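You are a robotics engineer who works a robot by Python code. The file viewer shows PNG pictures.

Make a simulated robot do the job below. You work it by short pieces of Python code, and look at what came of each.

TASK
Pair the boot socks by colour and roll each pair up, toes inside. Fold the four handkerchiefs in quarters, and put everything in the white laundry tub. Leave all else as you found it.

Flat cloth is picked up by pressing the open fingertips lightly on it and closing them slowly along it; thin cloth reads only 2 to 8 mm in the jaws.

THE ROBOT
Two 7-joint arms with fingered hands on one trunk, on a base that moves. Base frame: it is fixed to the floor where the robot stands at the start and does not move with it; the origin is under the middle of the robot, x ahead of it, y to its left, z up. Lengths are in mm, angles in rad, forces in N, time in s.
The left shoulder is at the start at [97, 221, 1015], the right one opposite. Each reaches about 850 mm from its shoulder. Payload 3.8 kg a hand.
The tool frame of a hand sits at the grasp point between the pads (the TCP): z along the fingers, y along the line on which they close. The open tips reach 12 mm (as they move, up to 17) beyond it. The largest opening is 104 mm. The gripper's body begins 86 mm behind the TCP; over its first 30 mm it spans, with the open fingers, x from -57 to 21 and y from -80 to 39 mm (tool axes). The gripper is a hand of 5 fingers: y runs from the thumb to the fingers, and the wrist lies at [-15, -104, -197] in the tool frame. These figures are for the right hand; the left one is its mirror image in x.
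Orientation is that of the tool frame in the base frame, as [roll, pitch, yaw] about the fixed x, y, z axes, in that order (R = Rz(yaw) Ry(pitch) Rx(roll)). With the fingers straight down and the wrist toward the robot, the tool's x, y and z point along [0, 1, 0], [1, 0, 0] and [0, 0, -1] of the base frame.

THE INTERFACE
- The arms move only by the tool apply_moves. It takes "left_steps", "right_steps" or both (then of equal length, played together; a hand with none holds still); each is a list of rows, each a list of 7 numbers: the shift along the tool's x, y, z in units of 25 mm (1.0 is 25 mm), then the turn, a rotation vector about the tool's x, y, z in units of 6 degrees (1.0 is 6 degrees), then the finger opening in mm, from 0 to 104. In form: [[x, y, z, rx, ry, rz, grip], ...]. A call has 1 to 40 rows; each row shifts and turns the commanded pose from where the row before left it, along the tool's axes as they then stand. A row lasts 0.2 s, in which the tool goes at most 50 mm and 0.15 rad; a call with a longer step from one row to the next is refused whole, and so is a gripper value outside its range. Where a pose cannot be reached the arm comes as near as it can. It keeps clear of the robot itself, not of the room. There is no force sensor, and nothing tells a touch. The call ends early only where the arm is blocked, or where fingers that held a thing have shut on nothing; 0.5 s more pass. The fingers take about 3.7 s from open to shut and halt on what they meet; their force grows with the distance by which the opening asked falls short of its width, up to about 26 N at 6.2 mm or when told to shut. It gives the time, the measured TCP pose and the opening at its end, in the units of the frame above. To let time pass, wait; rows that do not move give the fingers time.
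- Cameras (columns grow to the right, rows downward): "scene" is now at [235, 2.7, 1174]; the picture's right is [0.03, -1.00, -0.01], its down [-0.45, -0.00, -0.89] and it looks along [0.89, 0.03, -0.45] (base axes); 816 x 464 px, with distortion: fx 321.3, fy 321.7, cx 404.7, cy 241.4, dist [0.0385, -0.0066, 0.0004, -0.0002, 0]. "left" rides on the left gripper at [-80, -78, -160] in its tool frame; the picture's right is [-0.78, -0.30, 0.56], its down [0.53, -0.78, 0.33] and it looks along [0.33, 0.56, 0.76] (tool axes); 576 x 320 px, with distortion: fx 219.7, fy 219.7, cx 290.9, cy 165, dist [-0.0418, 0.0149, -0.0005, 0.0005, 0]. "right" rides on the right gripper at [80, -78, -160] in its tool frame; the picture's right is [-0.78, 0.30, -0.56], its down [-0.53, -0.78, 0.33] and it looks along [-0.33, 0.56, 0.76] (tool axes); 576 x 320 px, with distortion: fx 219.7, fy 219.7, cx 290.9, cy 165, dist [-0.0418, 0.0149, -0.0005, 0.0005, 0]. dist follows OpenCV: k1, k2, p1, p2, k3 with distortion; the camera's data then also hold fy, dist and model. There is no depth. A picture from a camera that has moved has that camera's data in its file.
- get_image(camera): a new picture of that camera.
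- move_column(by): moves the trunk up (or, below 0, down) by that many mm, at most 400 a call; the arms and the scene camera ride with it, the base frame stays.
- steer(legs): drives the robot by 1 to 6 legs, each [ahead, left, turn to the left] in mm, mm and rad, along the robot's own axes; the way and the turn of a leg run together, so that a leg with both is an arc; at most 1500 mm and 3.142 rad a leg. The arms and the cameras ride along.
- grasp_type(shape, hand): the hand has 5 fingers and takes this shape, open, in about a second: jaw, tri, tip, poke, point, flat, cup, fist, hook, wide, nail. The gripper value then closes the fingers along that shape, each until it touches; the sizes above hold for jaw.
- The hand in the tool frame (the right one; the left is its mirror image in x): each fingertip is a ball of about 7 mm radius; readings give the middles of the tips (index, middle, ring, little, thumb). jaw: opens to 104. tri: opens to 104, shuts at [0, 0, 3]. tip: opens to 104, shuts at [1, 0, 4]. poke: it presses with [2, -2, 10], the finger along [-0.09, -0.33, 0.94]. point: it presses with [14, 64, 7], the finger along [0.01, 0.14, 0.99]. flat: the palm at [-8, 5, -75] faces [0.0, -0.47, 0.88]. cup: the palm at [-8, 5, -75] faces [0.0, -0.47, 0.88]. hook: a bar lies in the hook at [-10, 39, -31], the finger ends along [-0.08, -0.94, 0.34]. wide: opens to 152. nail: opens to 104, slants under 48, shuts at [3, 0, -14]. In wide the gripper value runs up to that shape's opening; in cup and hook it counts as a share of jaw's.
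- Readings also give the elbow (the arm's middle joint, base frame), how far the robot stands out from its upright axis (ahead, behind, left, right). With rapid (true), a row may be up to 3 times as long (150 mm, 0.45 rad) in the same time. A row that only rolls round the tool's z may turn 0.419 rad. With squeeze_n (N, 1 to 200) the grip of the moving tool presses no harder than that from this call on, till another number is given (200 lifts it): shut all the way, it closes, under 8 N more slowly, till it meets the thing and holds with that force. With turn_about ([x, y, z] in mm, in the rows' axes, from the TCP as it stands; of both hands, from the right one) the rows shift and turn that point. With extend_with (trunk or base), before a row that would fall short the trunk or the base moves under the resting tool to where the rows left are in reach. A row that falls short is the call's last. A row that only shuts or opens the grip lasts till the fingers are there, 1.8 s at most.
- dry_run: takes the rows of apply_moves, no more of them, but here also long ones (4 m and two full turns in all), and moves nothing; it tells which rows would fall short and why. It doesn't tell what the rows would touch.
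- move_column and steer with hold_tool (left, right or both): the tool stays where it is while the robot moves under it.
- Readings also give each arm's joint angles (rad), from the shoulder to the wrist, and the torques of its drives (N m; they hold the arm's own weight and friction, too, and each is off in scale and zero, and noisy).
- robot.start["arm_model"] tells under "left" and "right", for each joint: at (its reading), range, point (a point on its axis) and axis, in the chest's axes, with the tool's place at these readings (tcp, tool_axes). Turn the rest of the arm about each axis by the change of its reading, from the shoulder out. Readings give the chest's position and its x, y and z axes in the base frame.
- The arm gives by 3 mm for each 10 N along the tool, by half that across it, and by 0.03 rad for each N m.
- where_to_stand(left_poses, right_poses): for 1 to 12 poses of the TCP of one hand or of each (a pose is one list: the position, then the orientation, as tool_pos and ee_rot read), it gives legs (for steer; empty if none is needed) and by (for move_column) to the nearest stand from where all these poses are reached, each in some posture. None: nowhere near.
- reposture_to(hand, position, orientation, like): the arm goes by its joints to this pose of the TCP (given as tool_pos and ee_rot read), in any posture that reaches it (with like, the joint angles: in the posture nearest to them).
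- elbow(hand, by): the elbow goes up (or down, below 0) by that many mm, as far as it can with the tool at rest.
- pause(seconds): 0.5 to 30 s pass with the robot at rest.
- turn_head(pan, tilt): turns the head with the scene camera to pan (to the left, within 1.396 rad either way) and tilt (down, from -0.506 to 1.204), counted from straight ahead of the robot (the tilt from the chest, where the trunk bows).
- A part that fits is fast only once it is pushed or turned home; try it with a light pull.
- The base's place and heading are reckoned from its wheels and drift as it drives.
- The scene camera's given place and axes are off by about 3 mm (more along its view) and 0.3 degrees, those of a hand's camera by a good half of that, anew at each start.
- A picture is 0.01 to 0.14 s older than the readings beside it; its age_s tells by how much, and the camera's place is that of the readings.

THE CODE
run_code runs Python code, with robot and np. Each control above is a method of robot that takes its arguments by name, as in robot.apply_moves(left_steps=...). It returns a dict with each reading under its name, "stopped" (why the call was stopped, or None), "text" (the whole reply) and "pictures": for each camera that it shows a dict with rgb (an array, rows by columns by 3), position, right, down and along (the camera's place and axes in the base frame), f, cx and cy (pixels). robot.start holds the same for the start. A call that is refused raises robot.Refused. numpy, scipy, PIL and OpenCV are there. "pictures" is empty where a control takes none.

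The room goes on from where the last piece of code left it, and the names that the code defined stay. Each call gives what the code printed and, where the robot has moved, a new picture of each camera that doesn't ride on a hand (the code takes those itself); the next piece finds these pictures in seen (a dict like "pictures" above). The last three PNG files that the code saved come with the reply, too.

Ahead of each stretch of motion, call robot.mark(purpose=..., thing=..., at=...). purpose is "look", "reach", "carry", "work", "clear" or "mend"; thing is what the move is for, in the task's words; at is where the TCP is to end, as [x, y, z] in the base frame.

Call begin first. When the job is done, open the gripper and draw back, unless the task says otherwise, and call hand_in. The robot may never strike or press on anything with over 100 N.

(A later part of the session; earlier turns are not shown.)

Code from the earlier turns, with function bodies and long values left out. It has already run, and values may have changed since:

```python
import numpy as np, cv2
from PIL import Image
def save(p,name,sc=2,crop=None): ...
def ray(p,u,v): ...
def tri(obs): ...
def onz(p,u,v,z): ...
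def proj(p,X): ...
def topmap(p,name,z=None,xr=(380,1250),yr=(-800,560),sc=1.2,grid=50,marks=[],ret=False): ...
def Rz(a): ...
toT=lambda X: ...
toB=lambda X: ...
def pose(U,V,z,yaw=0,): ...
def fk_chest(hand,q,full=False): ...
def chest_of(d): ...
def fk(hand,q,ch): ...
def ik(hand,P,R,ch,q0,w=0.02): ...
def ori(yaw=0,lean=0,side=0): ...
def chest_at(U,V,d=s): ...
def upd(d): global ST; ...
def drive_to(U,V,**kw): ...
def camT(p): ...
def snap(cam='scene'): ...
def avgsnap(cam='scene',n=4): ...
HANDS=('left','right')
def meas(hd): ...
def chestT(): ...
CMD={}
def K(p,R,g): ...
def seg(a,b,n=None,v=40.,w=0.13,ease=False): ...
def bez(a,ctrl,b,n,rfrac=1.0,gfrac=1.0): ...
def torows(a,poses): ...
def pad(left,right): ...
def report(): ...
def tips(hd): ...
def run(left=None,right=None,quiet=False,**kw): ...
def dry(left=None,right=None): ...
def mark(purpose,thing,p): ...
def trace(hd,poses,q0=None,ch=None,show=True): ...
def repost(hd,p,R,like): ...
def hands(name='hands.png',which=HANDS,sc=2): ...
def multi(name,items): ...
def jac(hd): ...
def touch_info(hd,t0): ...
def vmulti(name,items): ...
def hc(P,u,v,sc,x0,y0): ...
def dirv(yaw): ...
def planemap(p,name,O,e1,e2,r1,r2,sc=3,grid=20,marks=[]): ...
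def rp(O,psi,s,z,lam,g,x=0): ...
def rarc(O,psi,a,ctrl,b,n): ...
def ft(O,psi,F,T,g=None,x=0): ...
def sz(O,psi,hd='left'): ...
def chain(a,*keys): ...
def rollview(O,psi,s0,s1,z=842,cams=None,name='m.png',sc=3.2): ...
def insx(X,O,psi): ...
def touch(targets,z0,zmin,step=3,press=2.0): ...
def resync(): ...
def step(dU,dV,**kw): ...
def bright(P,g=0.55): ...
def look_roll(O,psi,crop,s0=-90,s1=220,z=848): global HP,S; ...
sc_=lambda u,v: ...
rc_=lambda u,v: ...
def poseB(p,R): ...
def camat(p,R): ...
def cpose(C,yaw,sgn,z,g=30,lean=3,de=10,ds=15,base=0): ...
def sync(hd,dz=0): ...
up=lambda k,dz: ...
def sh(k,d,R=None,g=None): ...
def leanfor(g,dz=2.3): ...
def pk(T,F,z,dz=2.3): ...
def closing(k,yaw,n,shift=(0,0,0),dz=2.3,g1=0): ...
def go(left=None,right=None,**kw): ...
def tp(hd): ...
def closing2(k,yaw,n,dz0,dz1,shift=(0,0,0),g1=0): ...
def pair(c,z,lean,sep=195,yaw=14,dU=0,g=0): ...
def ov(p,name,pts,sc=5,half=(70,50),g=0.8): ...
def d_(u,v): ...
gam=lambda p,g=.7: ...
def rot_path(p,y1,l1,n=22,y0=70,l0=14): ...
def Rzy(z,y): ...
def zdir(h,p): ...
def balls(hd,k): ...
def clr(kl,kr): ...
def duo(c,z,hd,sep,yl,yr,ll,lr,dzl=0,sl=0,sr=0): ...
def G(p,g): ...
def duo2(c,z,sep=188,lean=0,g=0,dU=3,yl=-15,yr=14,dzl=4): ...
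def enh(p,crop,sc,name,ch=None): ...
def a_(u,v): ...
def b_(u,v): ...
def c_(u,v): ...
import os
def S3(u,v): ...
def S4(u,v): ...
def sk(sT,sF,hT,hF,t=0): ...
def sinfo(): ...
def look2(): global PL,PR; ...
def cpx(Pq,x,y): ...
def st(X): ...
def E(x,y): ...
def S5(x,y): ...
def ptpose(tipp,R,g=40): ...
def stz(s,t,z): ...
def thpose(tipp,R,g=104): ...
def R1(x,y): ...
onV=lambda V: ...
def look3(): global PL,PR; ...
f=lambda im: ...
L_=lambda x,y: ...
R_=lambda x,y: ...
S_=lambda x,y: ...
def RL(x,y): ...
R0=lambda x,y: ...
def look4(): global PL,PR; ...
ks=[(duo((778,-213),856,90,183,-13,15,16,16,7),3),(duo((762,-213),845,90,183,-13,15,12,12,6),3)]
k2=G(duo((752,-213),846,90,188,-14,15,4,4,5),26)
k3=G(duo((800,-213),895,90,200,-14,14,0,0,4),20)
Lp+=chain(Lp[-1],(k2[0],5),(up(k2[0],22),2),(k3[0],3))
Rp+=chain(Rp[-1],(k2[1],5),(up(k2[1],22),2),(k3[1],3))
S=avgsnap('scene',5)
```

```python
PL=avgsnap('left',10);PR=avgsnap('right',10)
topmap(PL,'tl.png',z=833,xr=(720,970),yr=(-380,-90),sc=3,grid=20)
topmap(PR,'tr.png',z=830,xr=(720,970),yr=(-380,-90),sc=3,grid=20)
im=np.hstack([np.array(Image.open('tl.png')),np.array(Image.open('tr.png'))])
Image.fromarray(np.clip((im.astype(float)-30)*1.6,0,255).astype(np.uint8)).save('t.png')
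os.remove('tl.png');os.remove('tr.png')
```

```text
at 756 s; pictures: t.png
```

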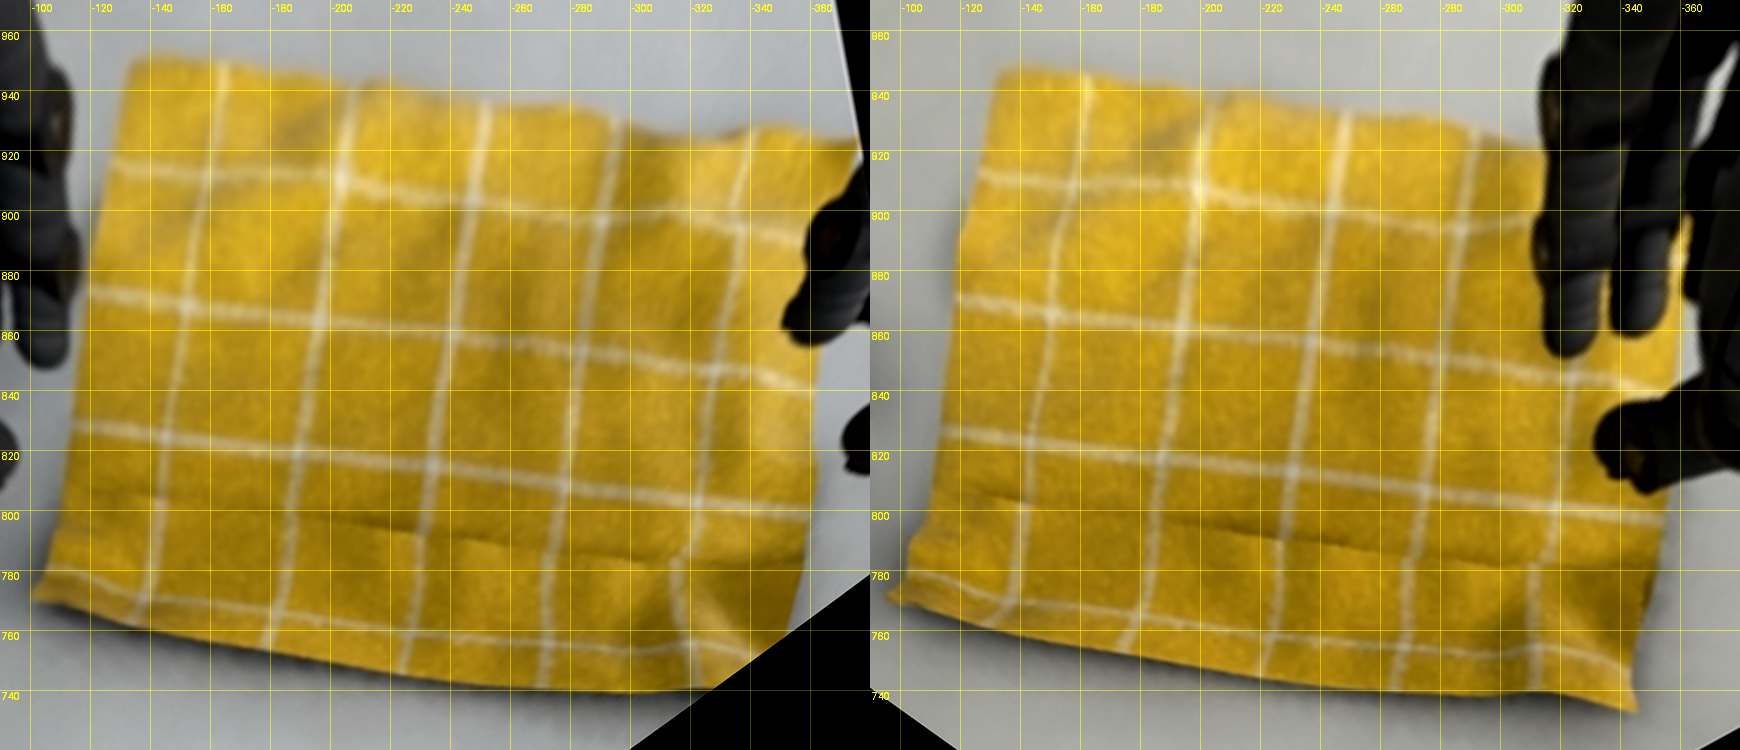

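```python
def wp(F,yaw,D,hT,hF,dz0):
    c=np.array(F,float)-dirv(yaw)[:2]*D/2
    return K(np.r_[c,(hT+hF)/2],ori(yaw,np.degrees(np.arctan2(dz0+hF-hT,D))),D-15)
yl,yr=-27,13
TL=np.array([808.5,-149]);TR=np.array([789,-316.]);D0=30
FL=TL+dirv(yl)[:2]*D0;FR=TR+dirv(yr)[:2]*D0
l0=wp(FL,yl,D0,842,839.5,.5);r0=wp(FR,yr,D0,836.5,834.3,-.3)
Lp=chain(CMD['left'],(up(l0,14),4),(l0,3));Rp=chain(CMD['right'],(up(r0,14),4),(r0,3))
for D in np.arange(35,76,5):
    Lp.append(wp(FL,yl,D,842,839.5,.5));Rp.append(wp(FR,yr,D,836.5,834.3,-.3))
print([round(clr(x,y)[0]) for x,y in zip(Lp,Rp)])
mark('mend','yellow handkerchief',Lp[-1][0])
go(left=Lp,right=Rp)
print(tp('left'),tp('right'))
P=hands('h.png',HANDS,2)
```

```text
[11, 4, -4, -11, -11, -11, -11, -8, -6, -3, -1, 1, 3, 5, 7, 9]
left p [ 802.8 -145.5  842.6] err [1.  0.  1.9] rot [-0.4 -1.  -0.4] open 64.4 q [ 0.98  0.82 -1.16  2.12  0.66 -1.21  0.76] elb [ 571.  208. 1015.]
right p [ 783.3 -317.1  839.1] err [1.7 0.6 3.7] rot [-0.  -0.7  0.3] open 60.1 q [ 0.94  0.94 -1.16  2.24  0.58 -1.29  1.  ] elb [ 541. -648. 1026.]
[[839.8, -171.0, 838.5], [843.8, -154.9, 838.0], [770.9, -128.5, 840.2]] [[819.4, -302.3, 834.0], [824.6, -318.0, 834.8], [750.2, -324.2, 836.5]]
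at 760 s; pictures: scene, h.png
```

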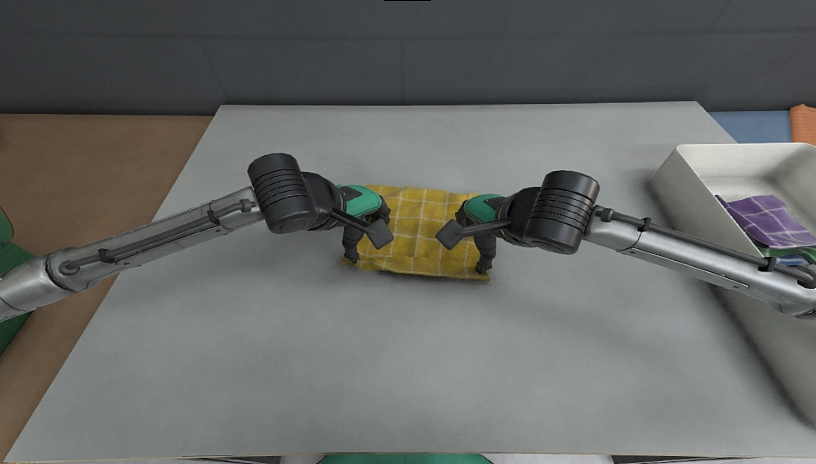

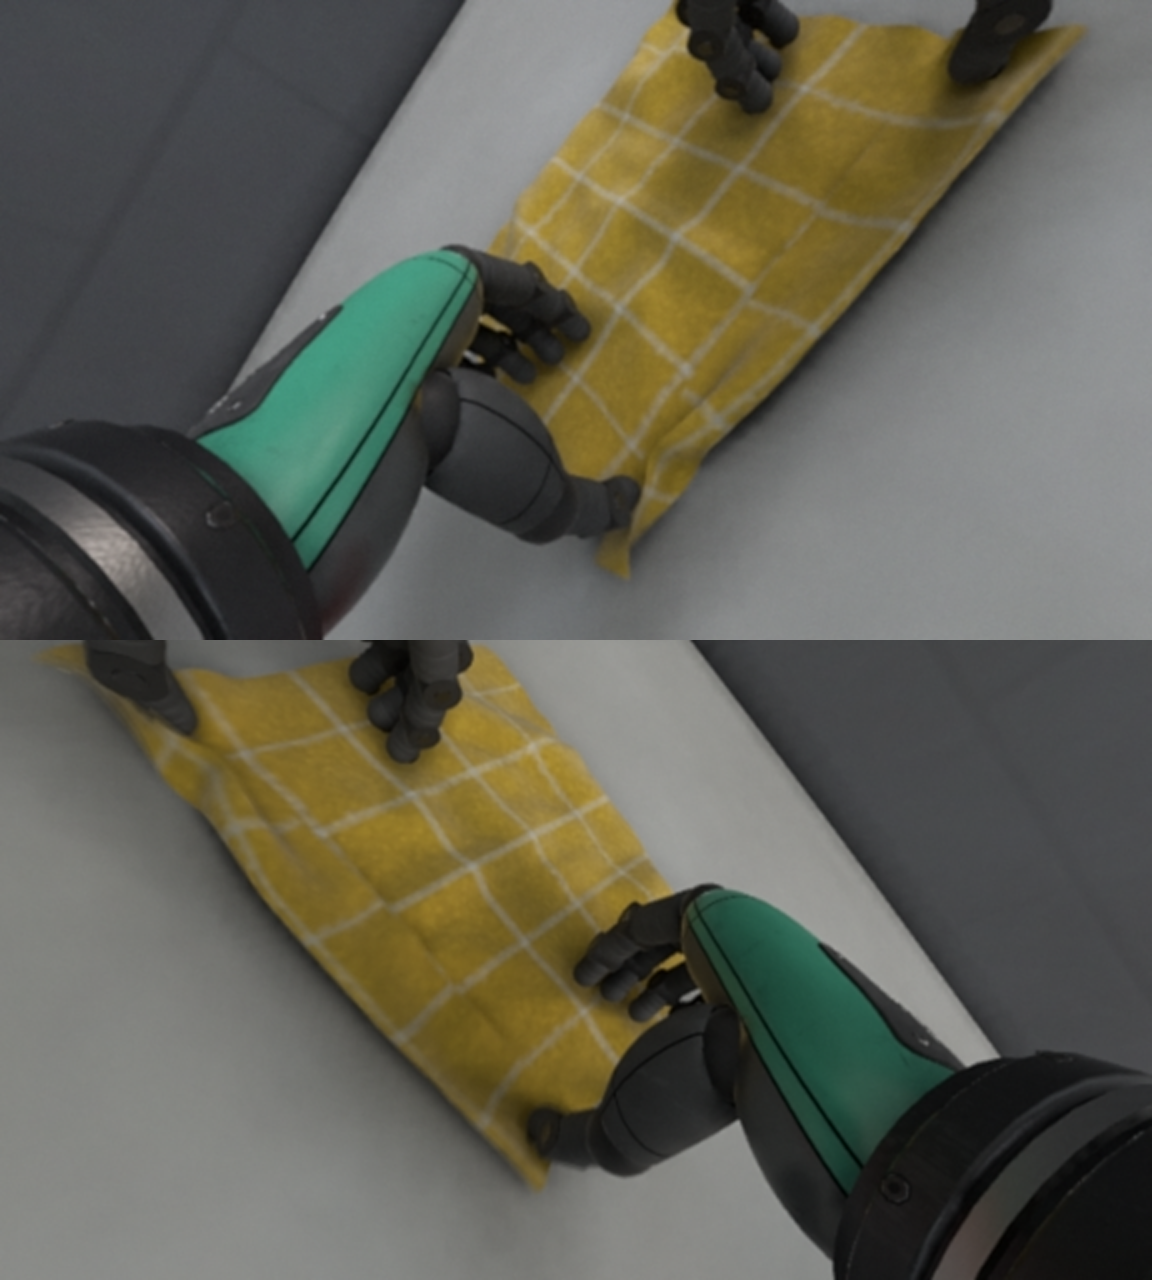

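```python
PR=P['right']
topmap(PR,'t.png',z=830,xr=(720,860),yr=(-370,-200),sc=5,grid=20,marks=[TR,FR])
Rp=[wp(FR,yr,D,h,834.3,-.3) for D,h in [(72,843),(64,847),(56,847),(48,846),(41,843),(36,840),(35,836),(35,832.5),(35,832.5)]]
for D in np.arange(40,76,5):Rp.append(wp(FR,yr,D,832.8,833.8,-.3))
print([round(clr(CMD['left'],y)[0]) for y in Rp])
mark('mend','yellow handkerchief',Rp[-1][0])
go(right=Rp)
print(tp('left'),tp('right'))
P=hands('h.png',HANDS,2)
```

```text
[6, 7, 9, 11, 10, 8, 5, 8, 8, 7, 8, 8, 9, 10, 10, 11, 12]
STOPPED stopped in row 2 (left hand): the held thing left the tool; the commanded pose is now the measured one
time: 760.9
left_tool_pos: [816.5, 22.5, 842.8]
left_ee_rot: [-3.138, 0.0, 1.298]
left_opening: 61.9
left_shape: jaw
left_fingertips: [[-6.0, 41.0, 4.1], [11.4, 37.8, 3.8], [28.2, 38.1, 0.1], [42.8, 38.4, -11.9], [-0.1, -38.2, 2.9]]
left_joint angles: [0.984, 0.817, -1.157, 2.128, 0.661, -1.206, 0.759]
left_joint torques: [11.89, 2.15, 6.33, 2.52, -0.25, 0.28, -0.08]
left_elbow: [515.0, 320.9, 1015.0]
right_tool_pos: [834.9, -147.6, 841.8]
right_ee_rot: [-3.011, 0.001, 2.005]
right_opening: 49.7
right_shape: jaw
right_fingertips: [[6.1, 30.1, 3.9], [-11.1, 31.8, 2.6], [-27.7, 31.8, 1.4], [-41.3, 34.1, -11.6], [1.3, -32.6, 2.5]]
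right_joint angles: [0.995, 0.881, -1.138, 2.166, 0.716, -1.379, 0.942]
right_joint torques: [10.97, 2.4, 7.24, 2.61, -0.46, 0.25, -0.03]
right_elbow: [675.9, -508.0, 1026.0]
right joints allow a turn about the tool's z of: [2.094, -3.665]
trunk travel left (down, up): [-229.0, 227.0]
robot x, y, heading: [380.9, -132.0, 0.199]
stands out: [530.0, 340.0, 490.0, 500.0]
chest position: [390.9, -128.2, 1156.4]
chest axes: [[0.9707, 0.1981, -0.1361], [-0.1999, 0.9798, 0.0001], [0.1334, 0.0272, 0.9907]]
head pan, tilt: [0.0, 0.798]
stopped in row 2 (left hand): the held thing left the tool; the commanded pose is now the measured one
left p [ 803.6 -146.3  842.8] err [ 1.8 -0.7  2. ] rot [-0.6 -1.2 -0.5] open 61.9 q [ 0.98  0.82 -1.16  2.13  0.66 -1.21  0.76] elb [ 570.  208. 1015.]
right p [ 786.5 -316.6  841.8] err [4.8 1.1 8.5] rot [-1.9  7.8 -0. ] open 49.7 q [ 1.    0.88 -1.14  2.17  0.72 -1.38  0.94] elb [ 557. -636. 1026.]
[[837.2, -170.6, 838.6], [842.4, -153.7, 838.9], [769.7, -128.7, 840.0]] [[813.8, -304.0, 834.0], [819.4, -320.4, 835.1], [754.4, -322.6, 843.6]]
at 761 s; pictures: scene, t.png, h.png
```

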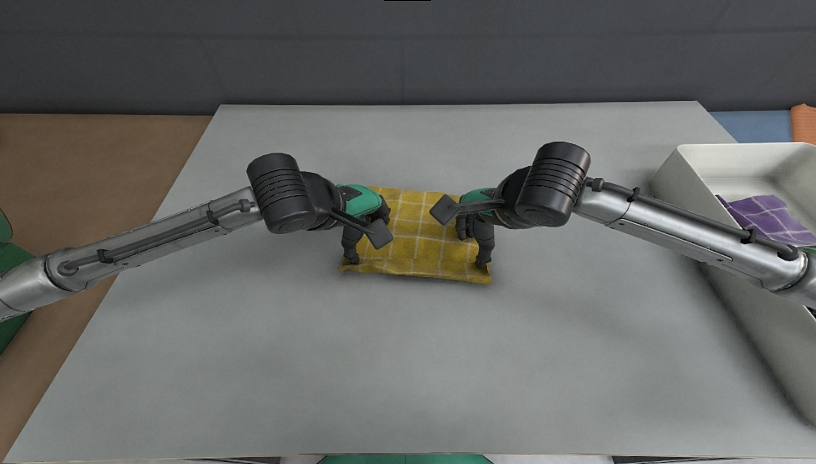

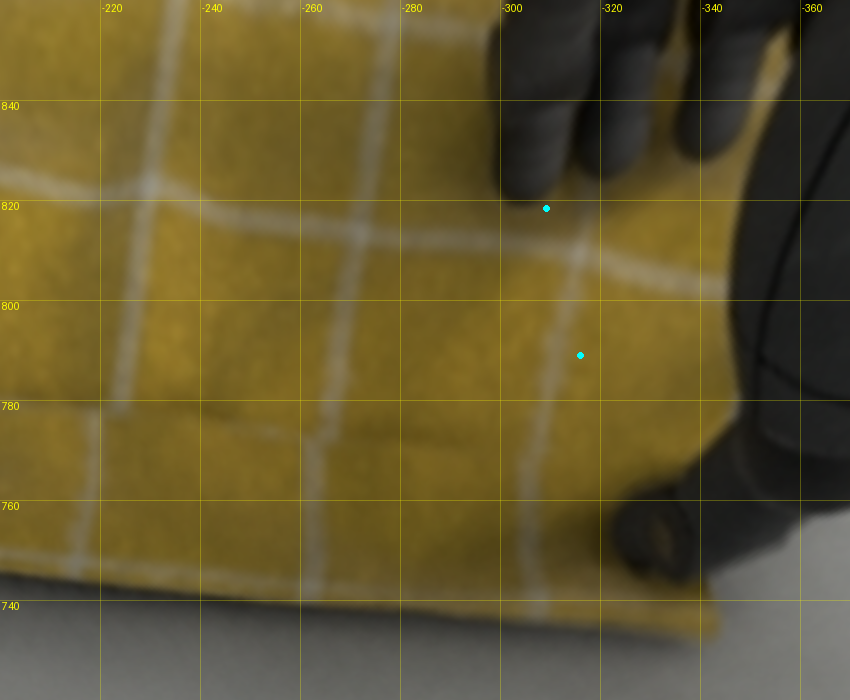

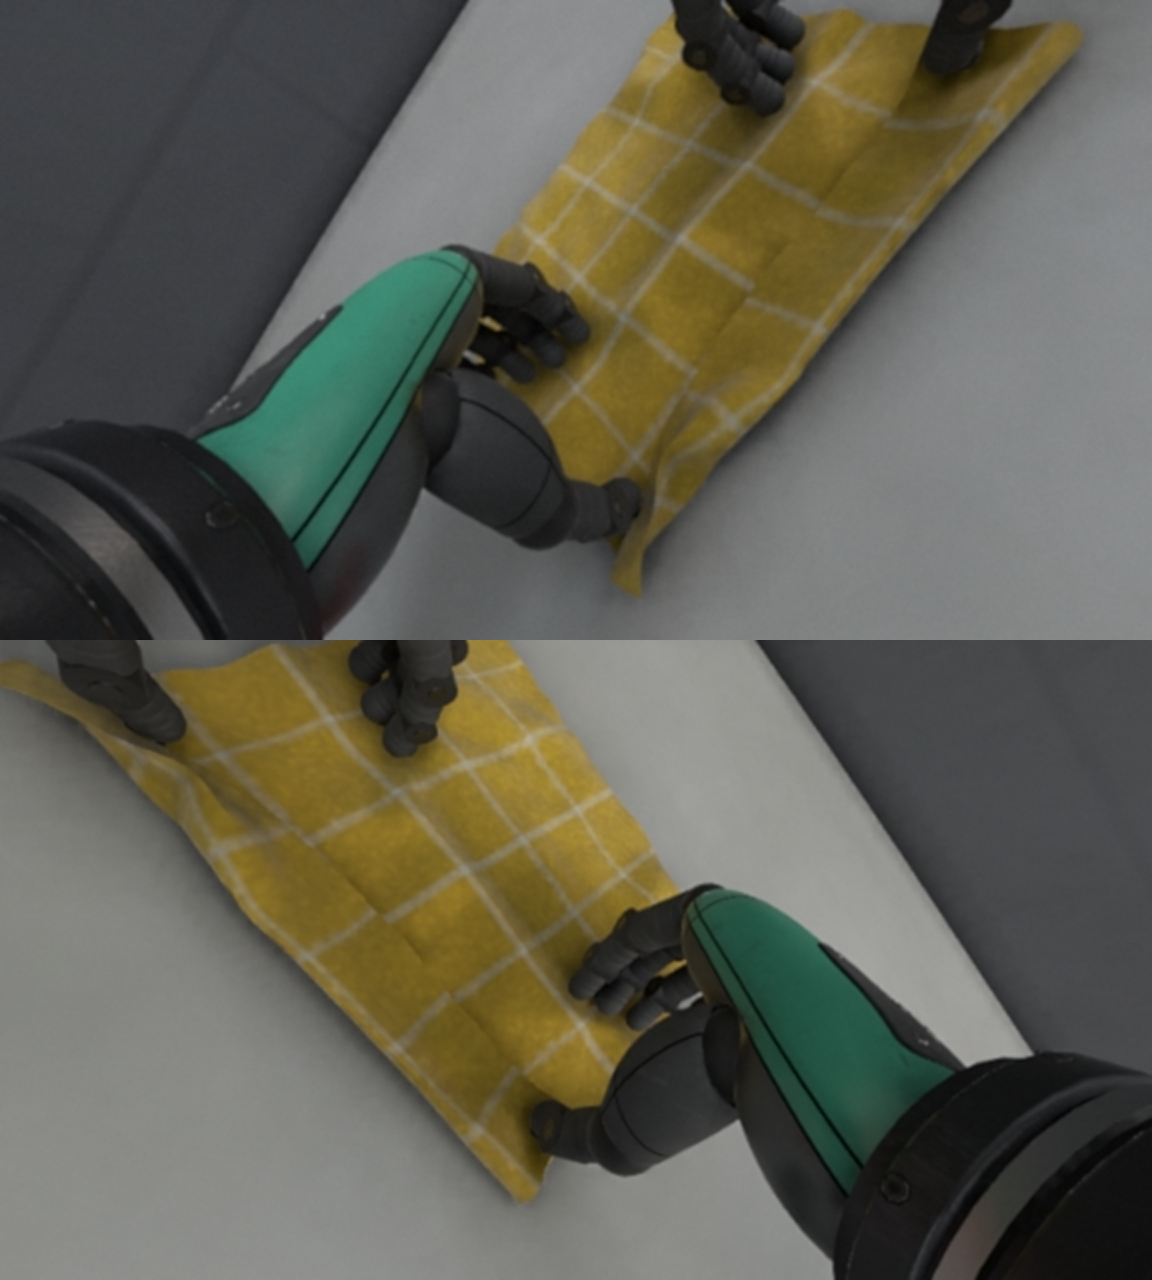

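```python
sync('left');sync('right')
CMD['left']=K(CMD['left'][0],CMD['left'][1],61);CMD['right']=K(CMD['right'][0],CMD['right'][1],49.7)
PL=avgsnap('left',10);PR=avgsnap('right',10)
topmap(PL,'tl.png',z=833,xr=(700,860),yr=(-380,-90),sc=3,grid=20,marks=[tips('left')[4]])
topmap(PR,'tr.png',z=829,xr=(700,860),yr=(-380,-90),sc=3,grid=20,marks=[tips('right')[4]])
im=np.vstack([np.array(Image.open('tl.png')),np.array(Image.open('tr.png'))])
Image.fromarray(np.clip((im.astype(float)-30)*1.7,0,255).astype(np.uint8)).resize((1305,1440)).save('t.png')
os.remove('tl.png');os.remove('tr.png')
```

```text
at 761 s; pictures: t.png
```

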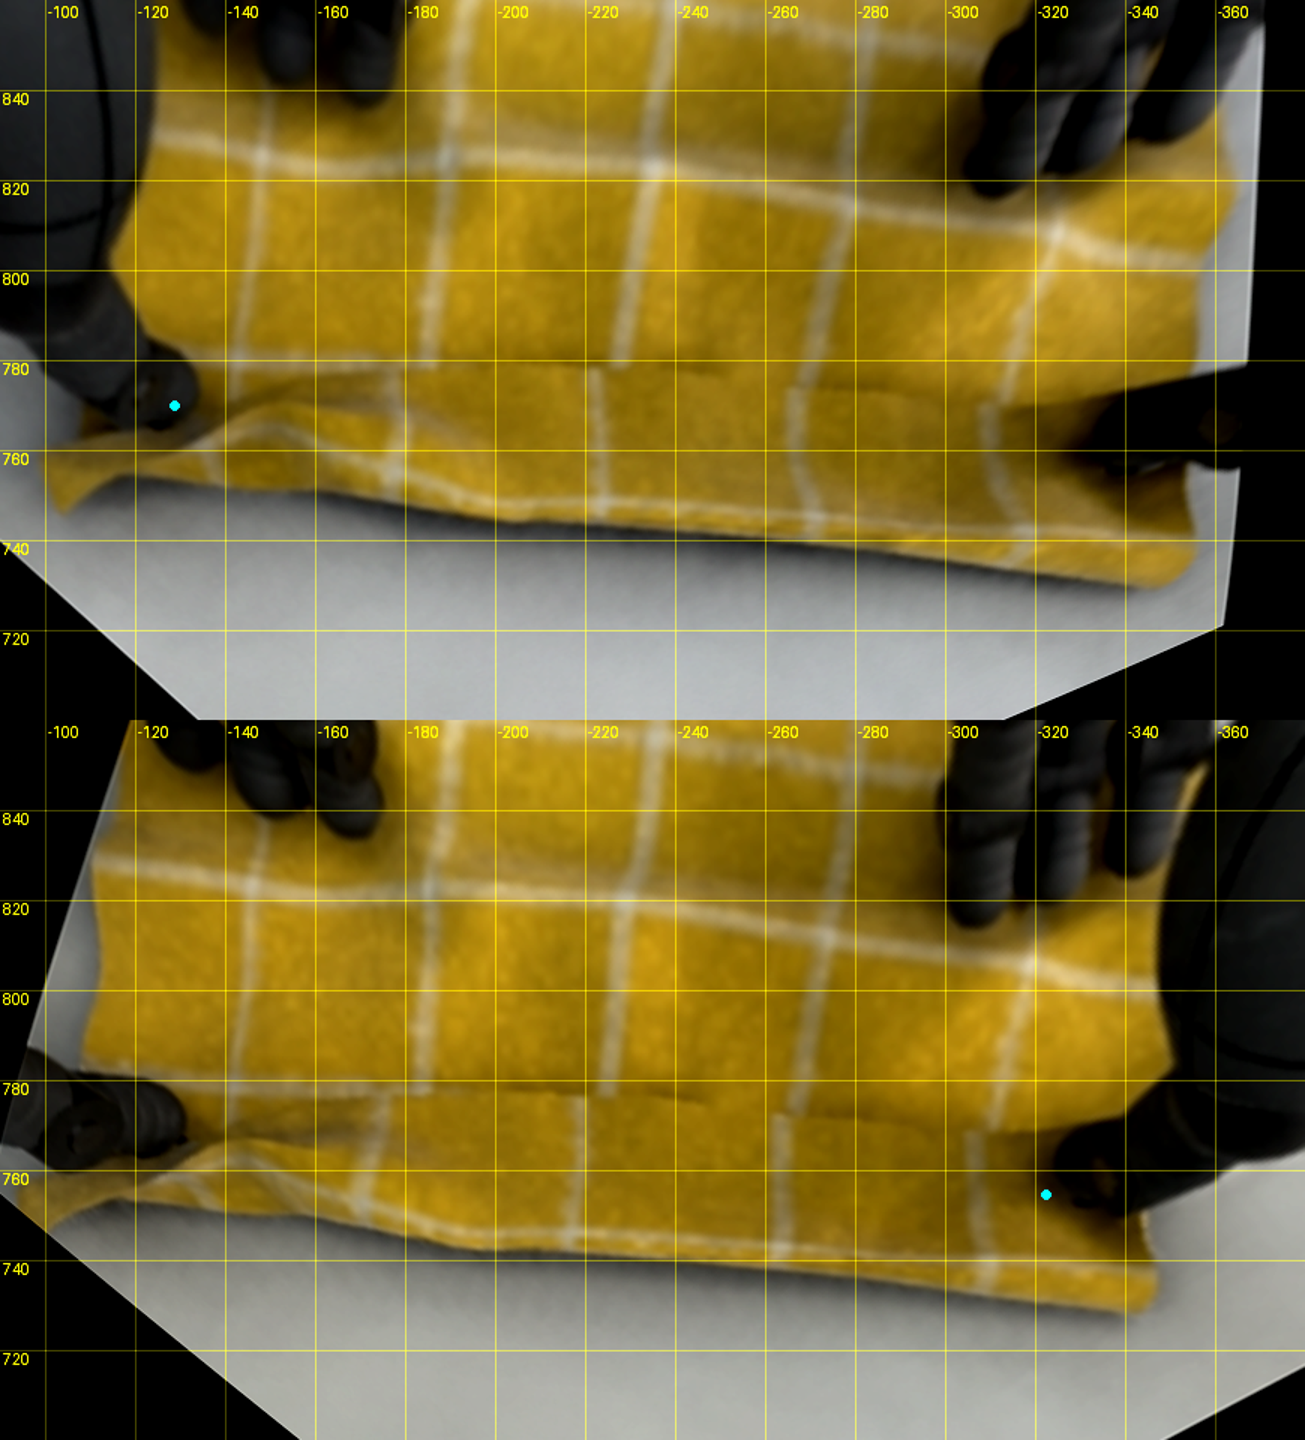

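```python
print(CMD)
PS=avgsnap('scene',4); PL=avgsnap('left',4); PR=avgsnap('right',4)
save(PS,'s.png',3,(250,180,620,420))
save(PL,'l.png',2); save(PR,'r.png',2)
```

```text
{'left': (array([ 803.59748596, -146.32013037,  842.8       ]), array([[ 4.62182047e-01,  8.86779344e-01, -3.18590470e-03],
       [ 8.86785067e-01, -4.62179065e-01,  1.66045642e-03],
       [-2.16840434e-19, -3.59264586e-03, -9.99993546e-01]]), 61.0), 'right': (array([ 786.53289147, -316.55928455,  841.8       ]), array([[-0.22461277,  0.96617979, -0.12667166],
       [ 0.97444759,  0.22257338, -0.03021564],
       [-0.001     , -0.13022171, -0.9914844 ]]), 49.7)}
at 761 s; pictures: s.png, l.png, r.png
```

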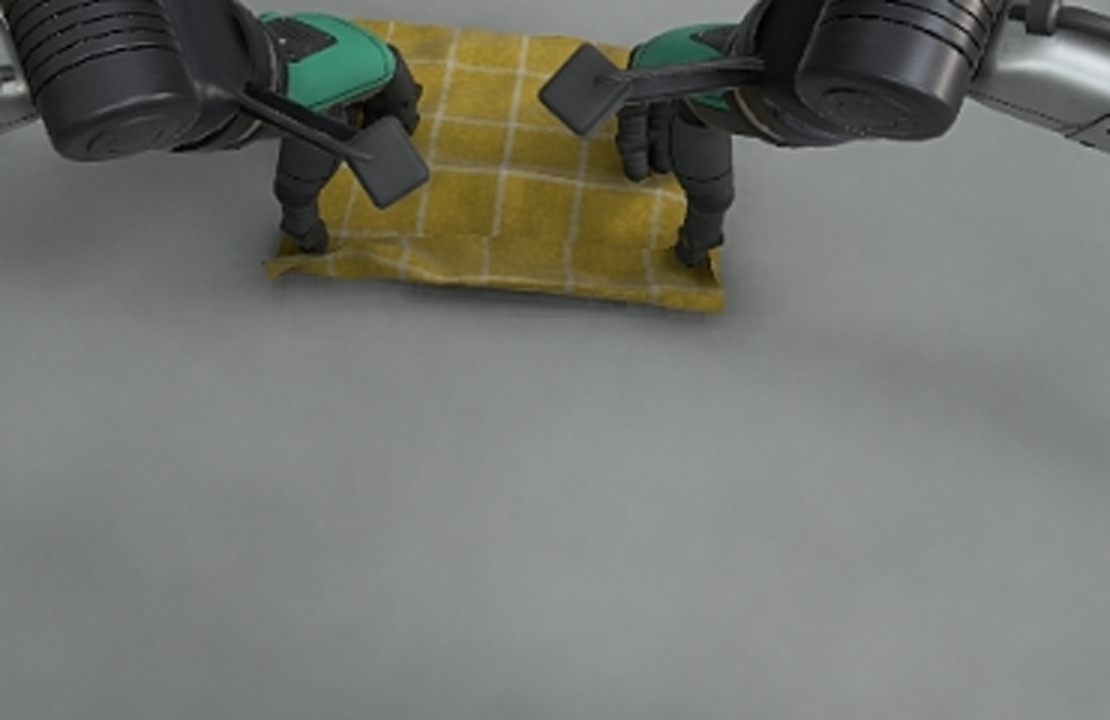

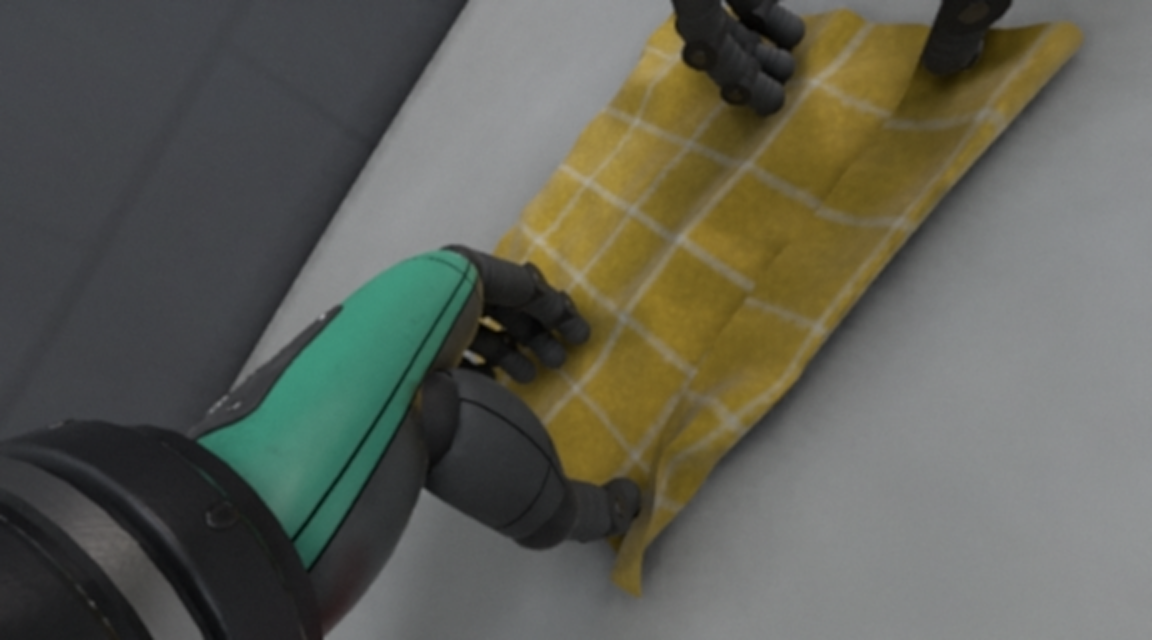

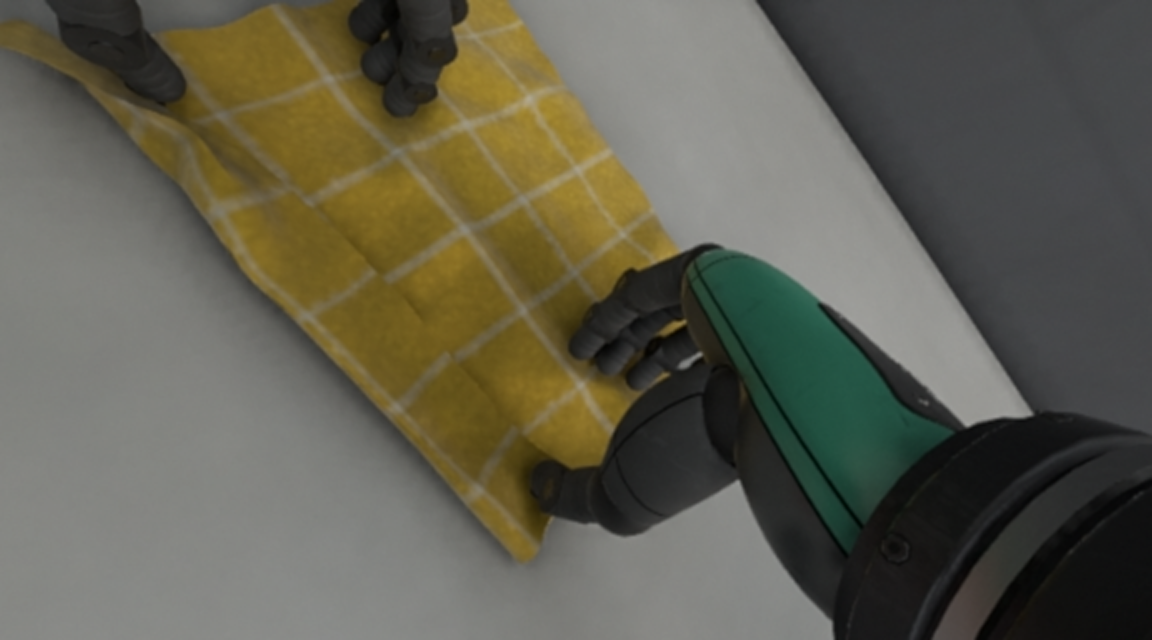

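```python
print(tp('left'),tp('right'))
FR=(818,-309);FL=(836,-162)
r1=wp(FR,13,45,843,836,-.3); r2=wp(FR,13,45,832.5,834,-.3)
Rr=seg(CMD['right'],r1,3)+seg(r1,r2,3)
Ls=[];Rs=[]
for t in np.linspace(0,1,9)[1:]:
    Rs.append(wp(FR,13,45+t*55,832.5,834,-.3))
    Ls.append(wp(FL,-27+6*t,76+t*30,841,839,.5))
l0=wp(FL,-27,76,841,839,.5)
print([round(clr(a,b)) for a,b in zip(Ls,Rs)])
print(l0[0],Ls[-1][0],Rs[-1][0])
mark('mend','yellow handkerchief: wipe the folded hem flat',Rs[-1][0])
d=go(right=Rr)
print(tp('right'))
P=hands('h.png',HANDS,2)
```

```text
[[837.2, -170.6, 838.6], [842.4, -153.7, 838.9], [769.7, -128.7, 840.0]] [[813.8, -304.0, 834.0], [819.4, -320.4, 835.1], [754.4, -322.6, 843.6]]
Traceback (most recent call last):
  File "code309", line 10, in <module>
    print([round(clr(a,b)) for a,b in zip(Ls,Rs)])
           ~~~~~^^^^^^^^^^
TypeError: type tuple doesn't define __round__ method
at 761 s; pictures: none, as the robot has not moved
```

```python
print([clr(a,b) for a,b in zip(Ls,Rs)][::2])
print(l0[0],Ls[-1][0],Rs[-1][0])
mark('mend','yellow handkerchief: wipe the folded hem flat',Rs[-1][0])
d=go(right=Rr)
print(tp('right'))
P=hands('h.png',HANDS,2)
```

```text
[(np.float64(9.03315424616487), 0, 0), (np.float64(8.569665146671682), 0, 0), (np.float64(8.154060150547537), 0, 0), (np.float64(7.781406153399516), 0, 0)]
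[ 802.14175208 -144.74836101  840.        ] [ 786.5202374  -143.00649867  840.        ] [ 769.28149676 -320.24755272  833.25      ]
left p [ 803.1 -145.9  842.7] err [-0.5  0.4 -0.1] rot [0.  0.1 0.1] open 59.0 q [ 0.98  0.82 -1.16  2.12  0.66 -1.21  0.76] elb [ 570.  208. 1015.]
right p [ 796.8 -312.9  837.9] err [0.7 1.2 4.6] rot [-0.2  0.2  0.1] open 29.2 q [ 0.93  0.92 -1.15  2.22  0.52 -1.27  1.  ] elb [ 543. -644. 1021.]
[[818.1, -301.5, 834.9], [821.3, -318.4, 834.5], [779.6, -316.6, 835.5]]
at 763 s; pictures: scene, h.png
```

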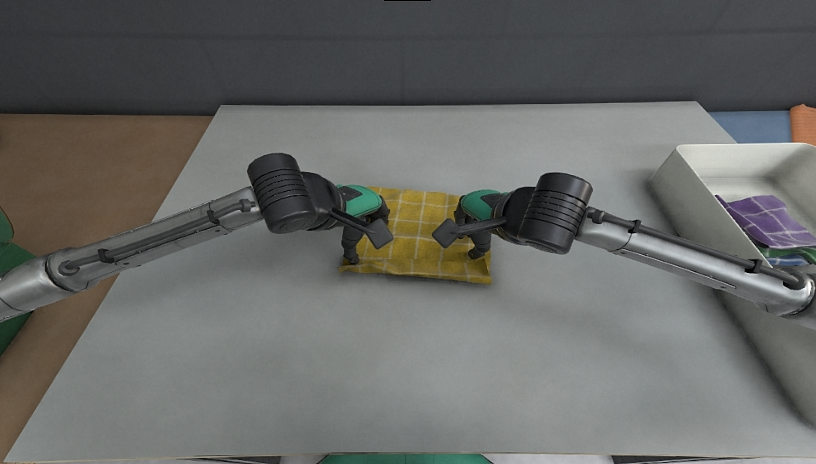

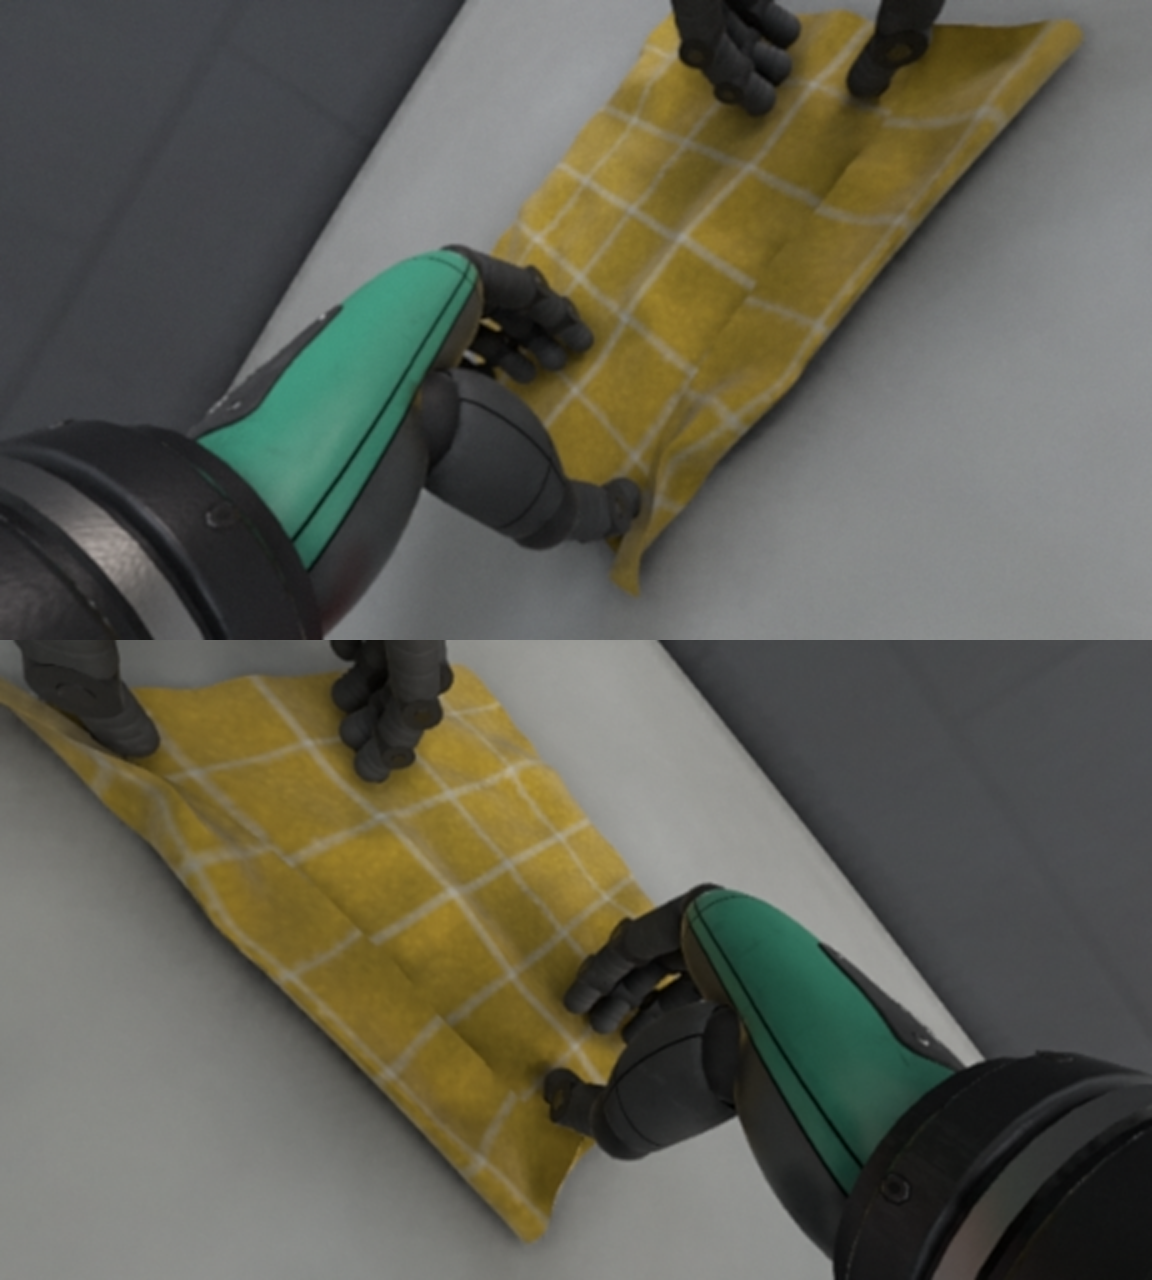

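```python
Rs=[wp(FR,13,45+t*55,833.3,834,-.3) for t in np.linspace(0,1,9)[1:]]
d=go(left=[l0]+Ls,right=[CMD['right']]+Rs)
print(tp('left'),tp('right'))
P=hands('h.png',HANDS,2)
PS=avgsnap('scene',4);save(PS,'s.png',3,(250,180,620,420))
```

```text
left p [ 785.8 -143.2  842.5] err [-0.8 -0.2  2.5] rot [-0.2 -0.5  0. ] open 91.4 q [ 0.95  0.82 -1.16  2.2   0.57 -1.3   0.91] elb [ 565.  209. 1009.]
right p [ 769.3 -319.8  836.6] err [0.  0.5 3. ] rot [ 0.2 -0.2  0.1] open 86.0 q [ 0.89  0.98 -1.15  2.3   0.51 -1.28  1.04] elb [ 528. -656. 1025.]
[[833.0, -168.3, 838.7], [842.9, -153.3, 838.0], [736.5, -124.5, 840.6]] [[815.6, -302.8, 832.9], [826.3, -318.0, 834.4], [718.3, -332.2, 833.5]]
at 766 s; pictures: scene, h.png, s.png
```

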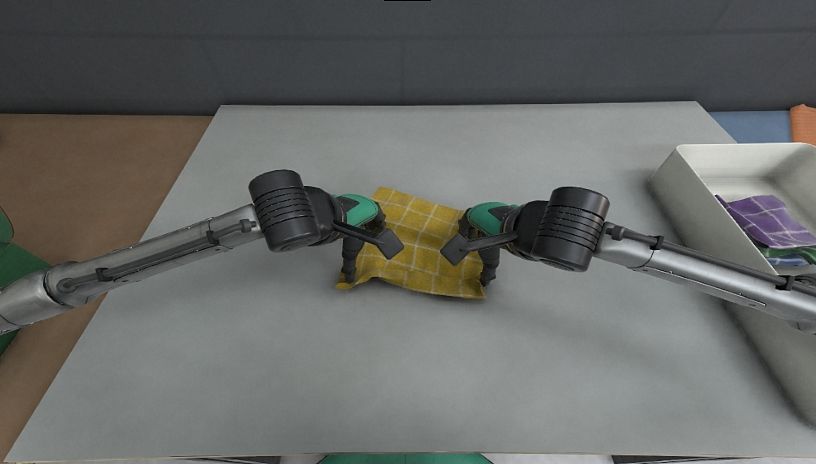

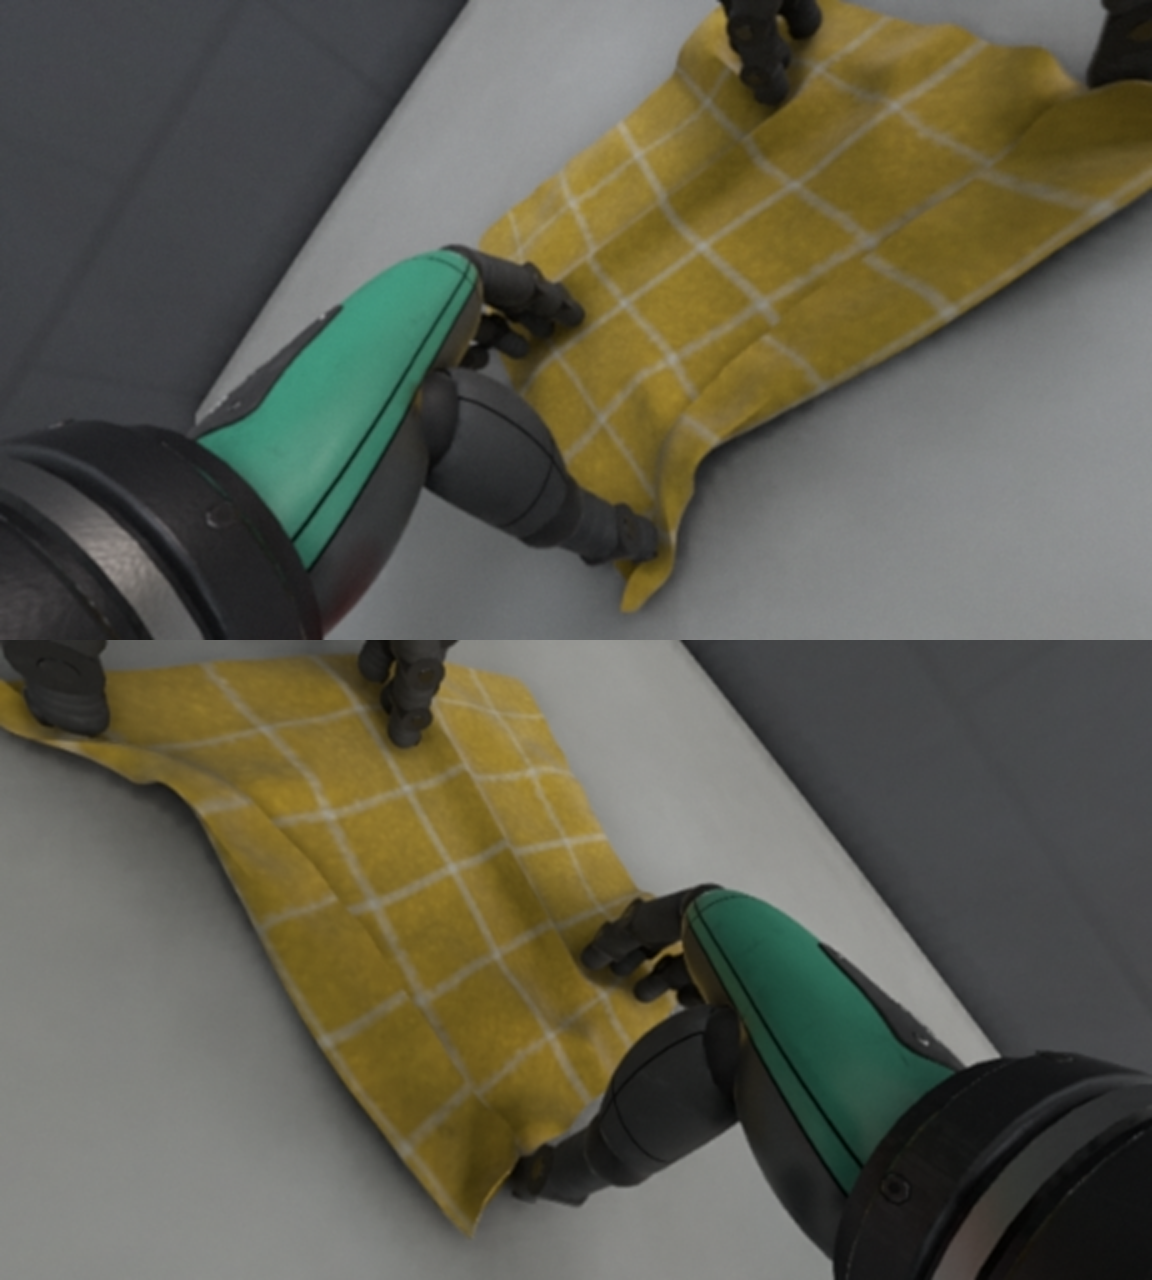

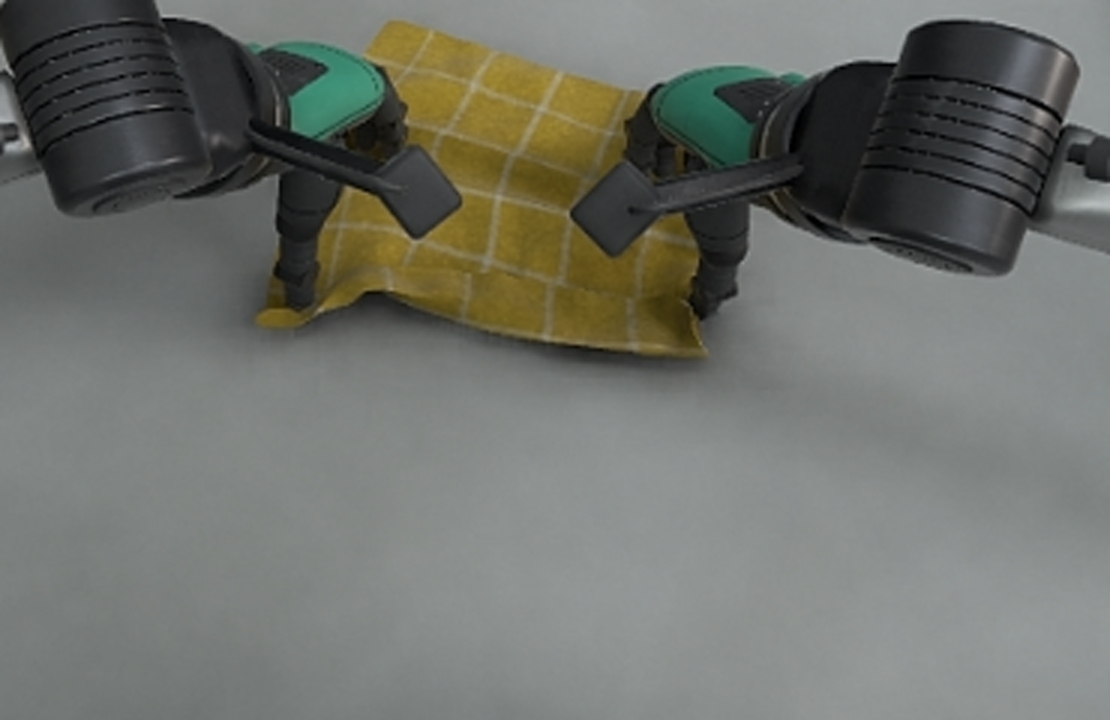

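```python
PL=avgsnap('left',6);PR=avgsnap('right',6);PS=avgsnap('scene',6)
enh(PL,(270,130,576,320),4,'l.png');enh(PR,(0,0,320,320),4,'r.png');enh(PS,(320,230,520,320),6,'s.png')
```

```text
at 766 s; pictures: l.png, r.png, s.png
```

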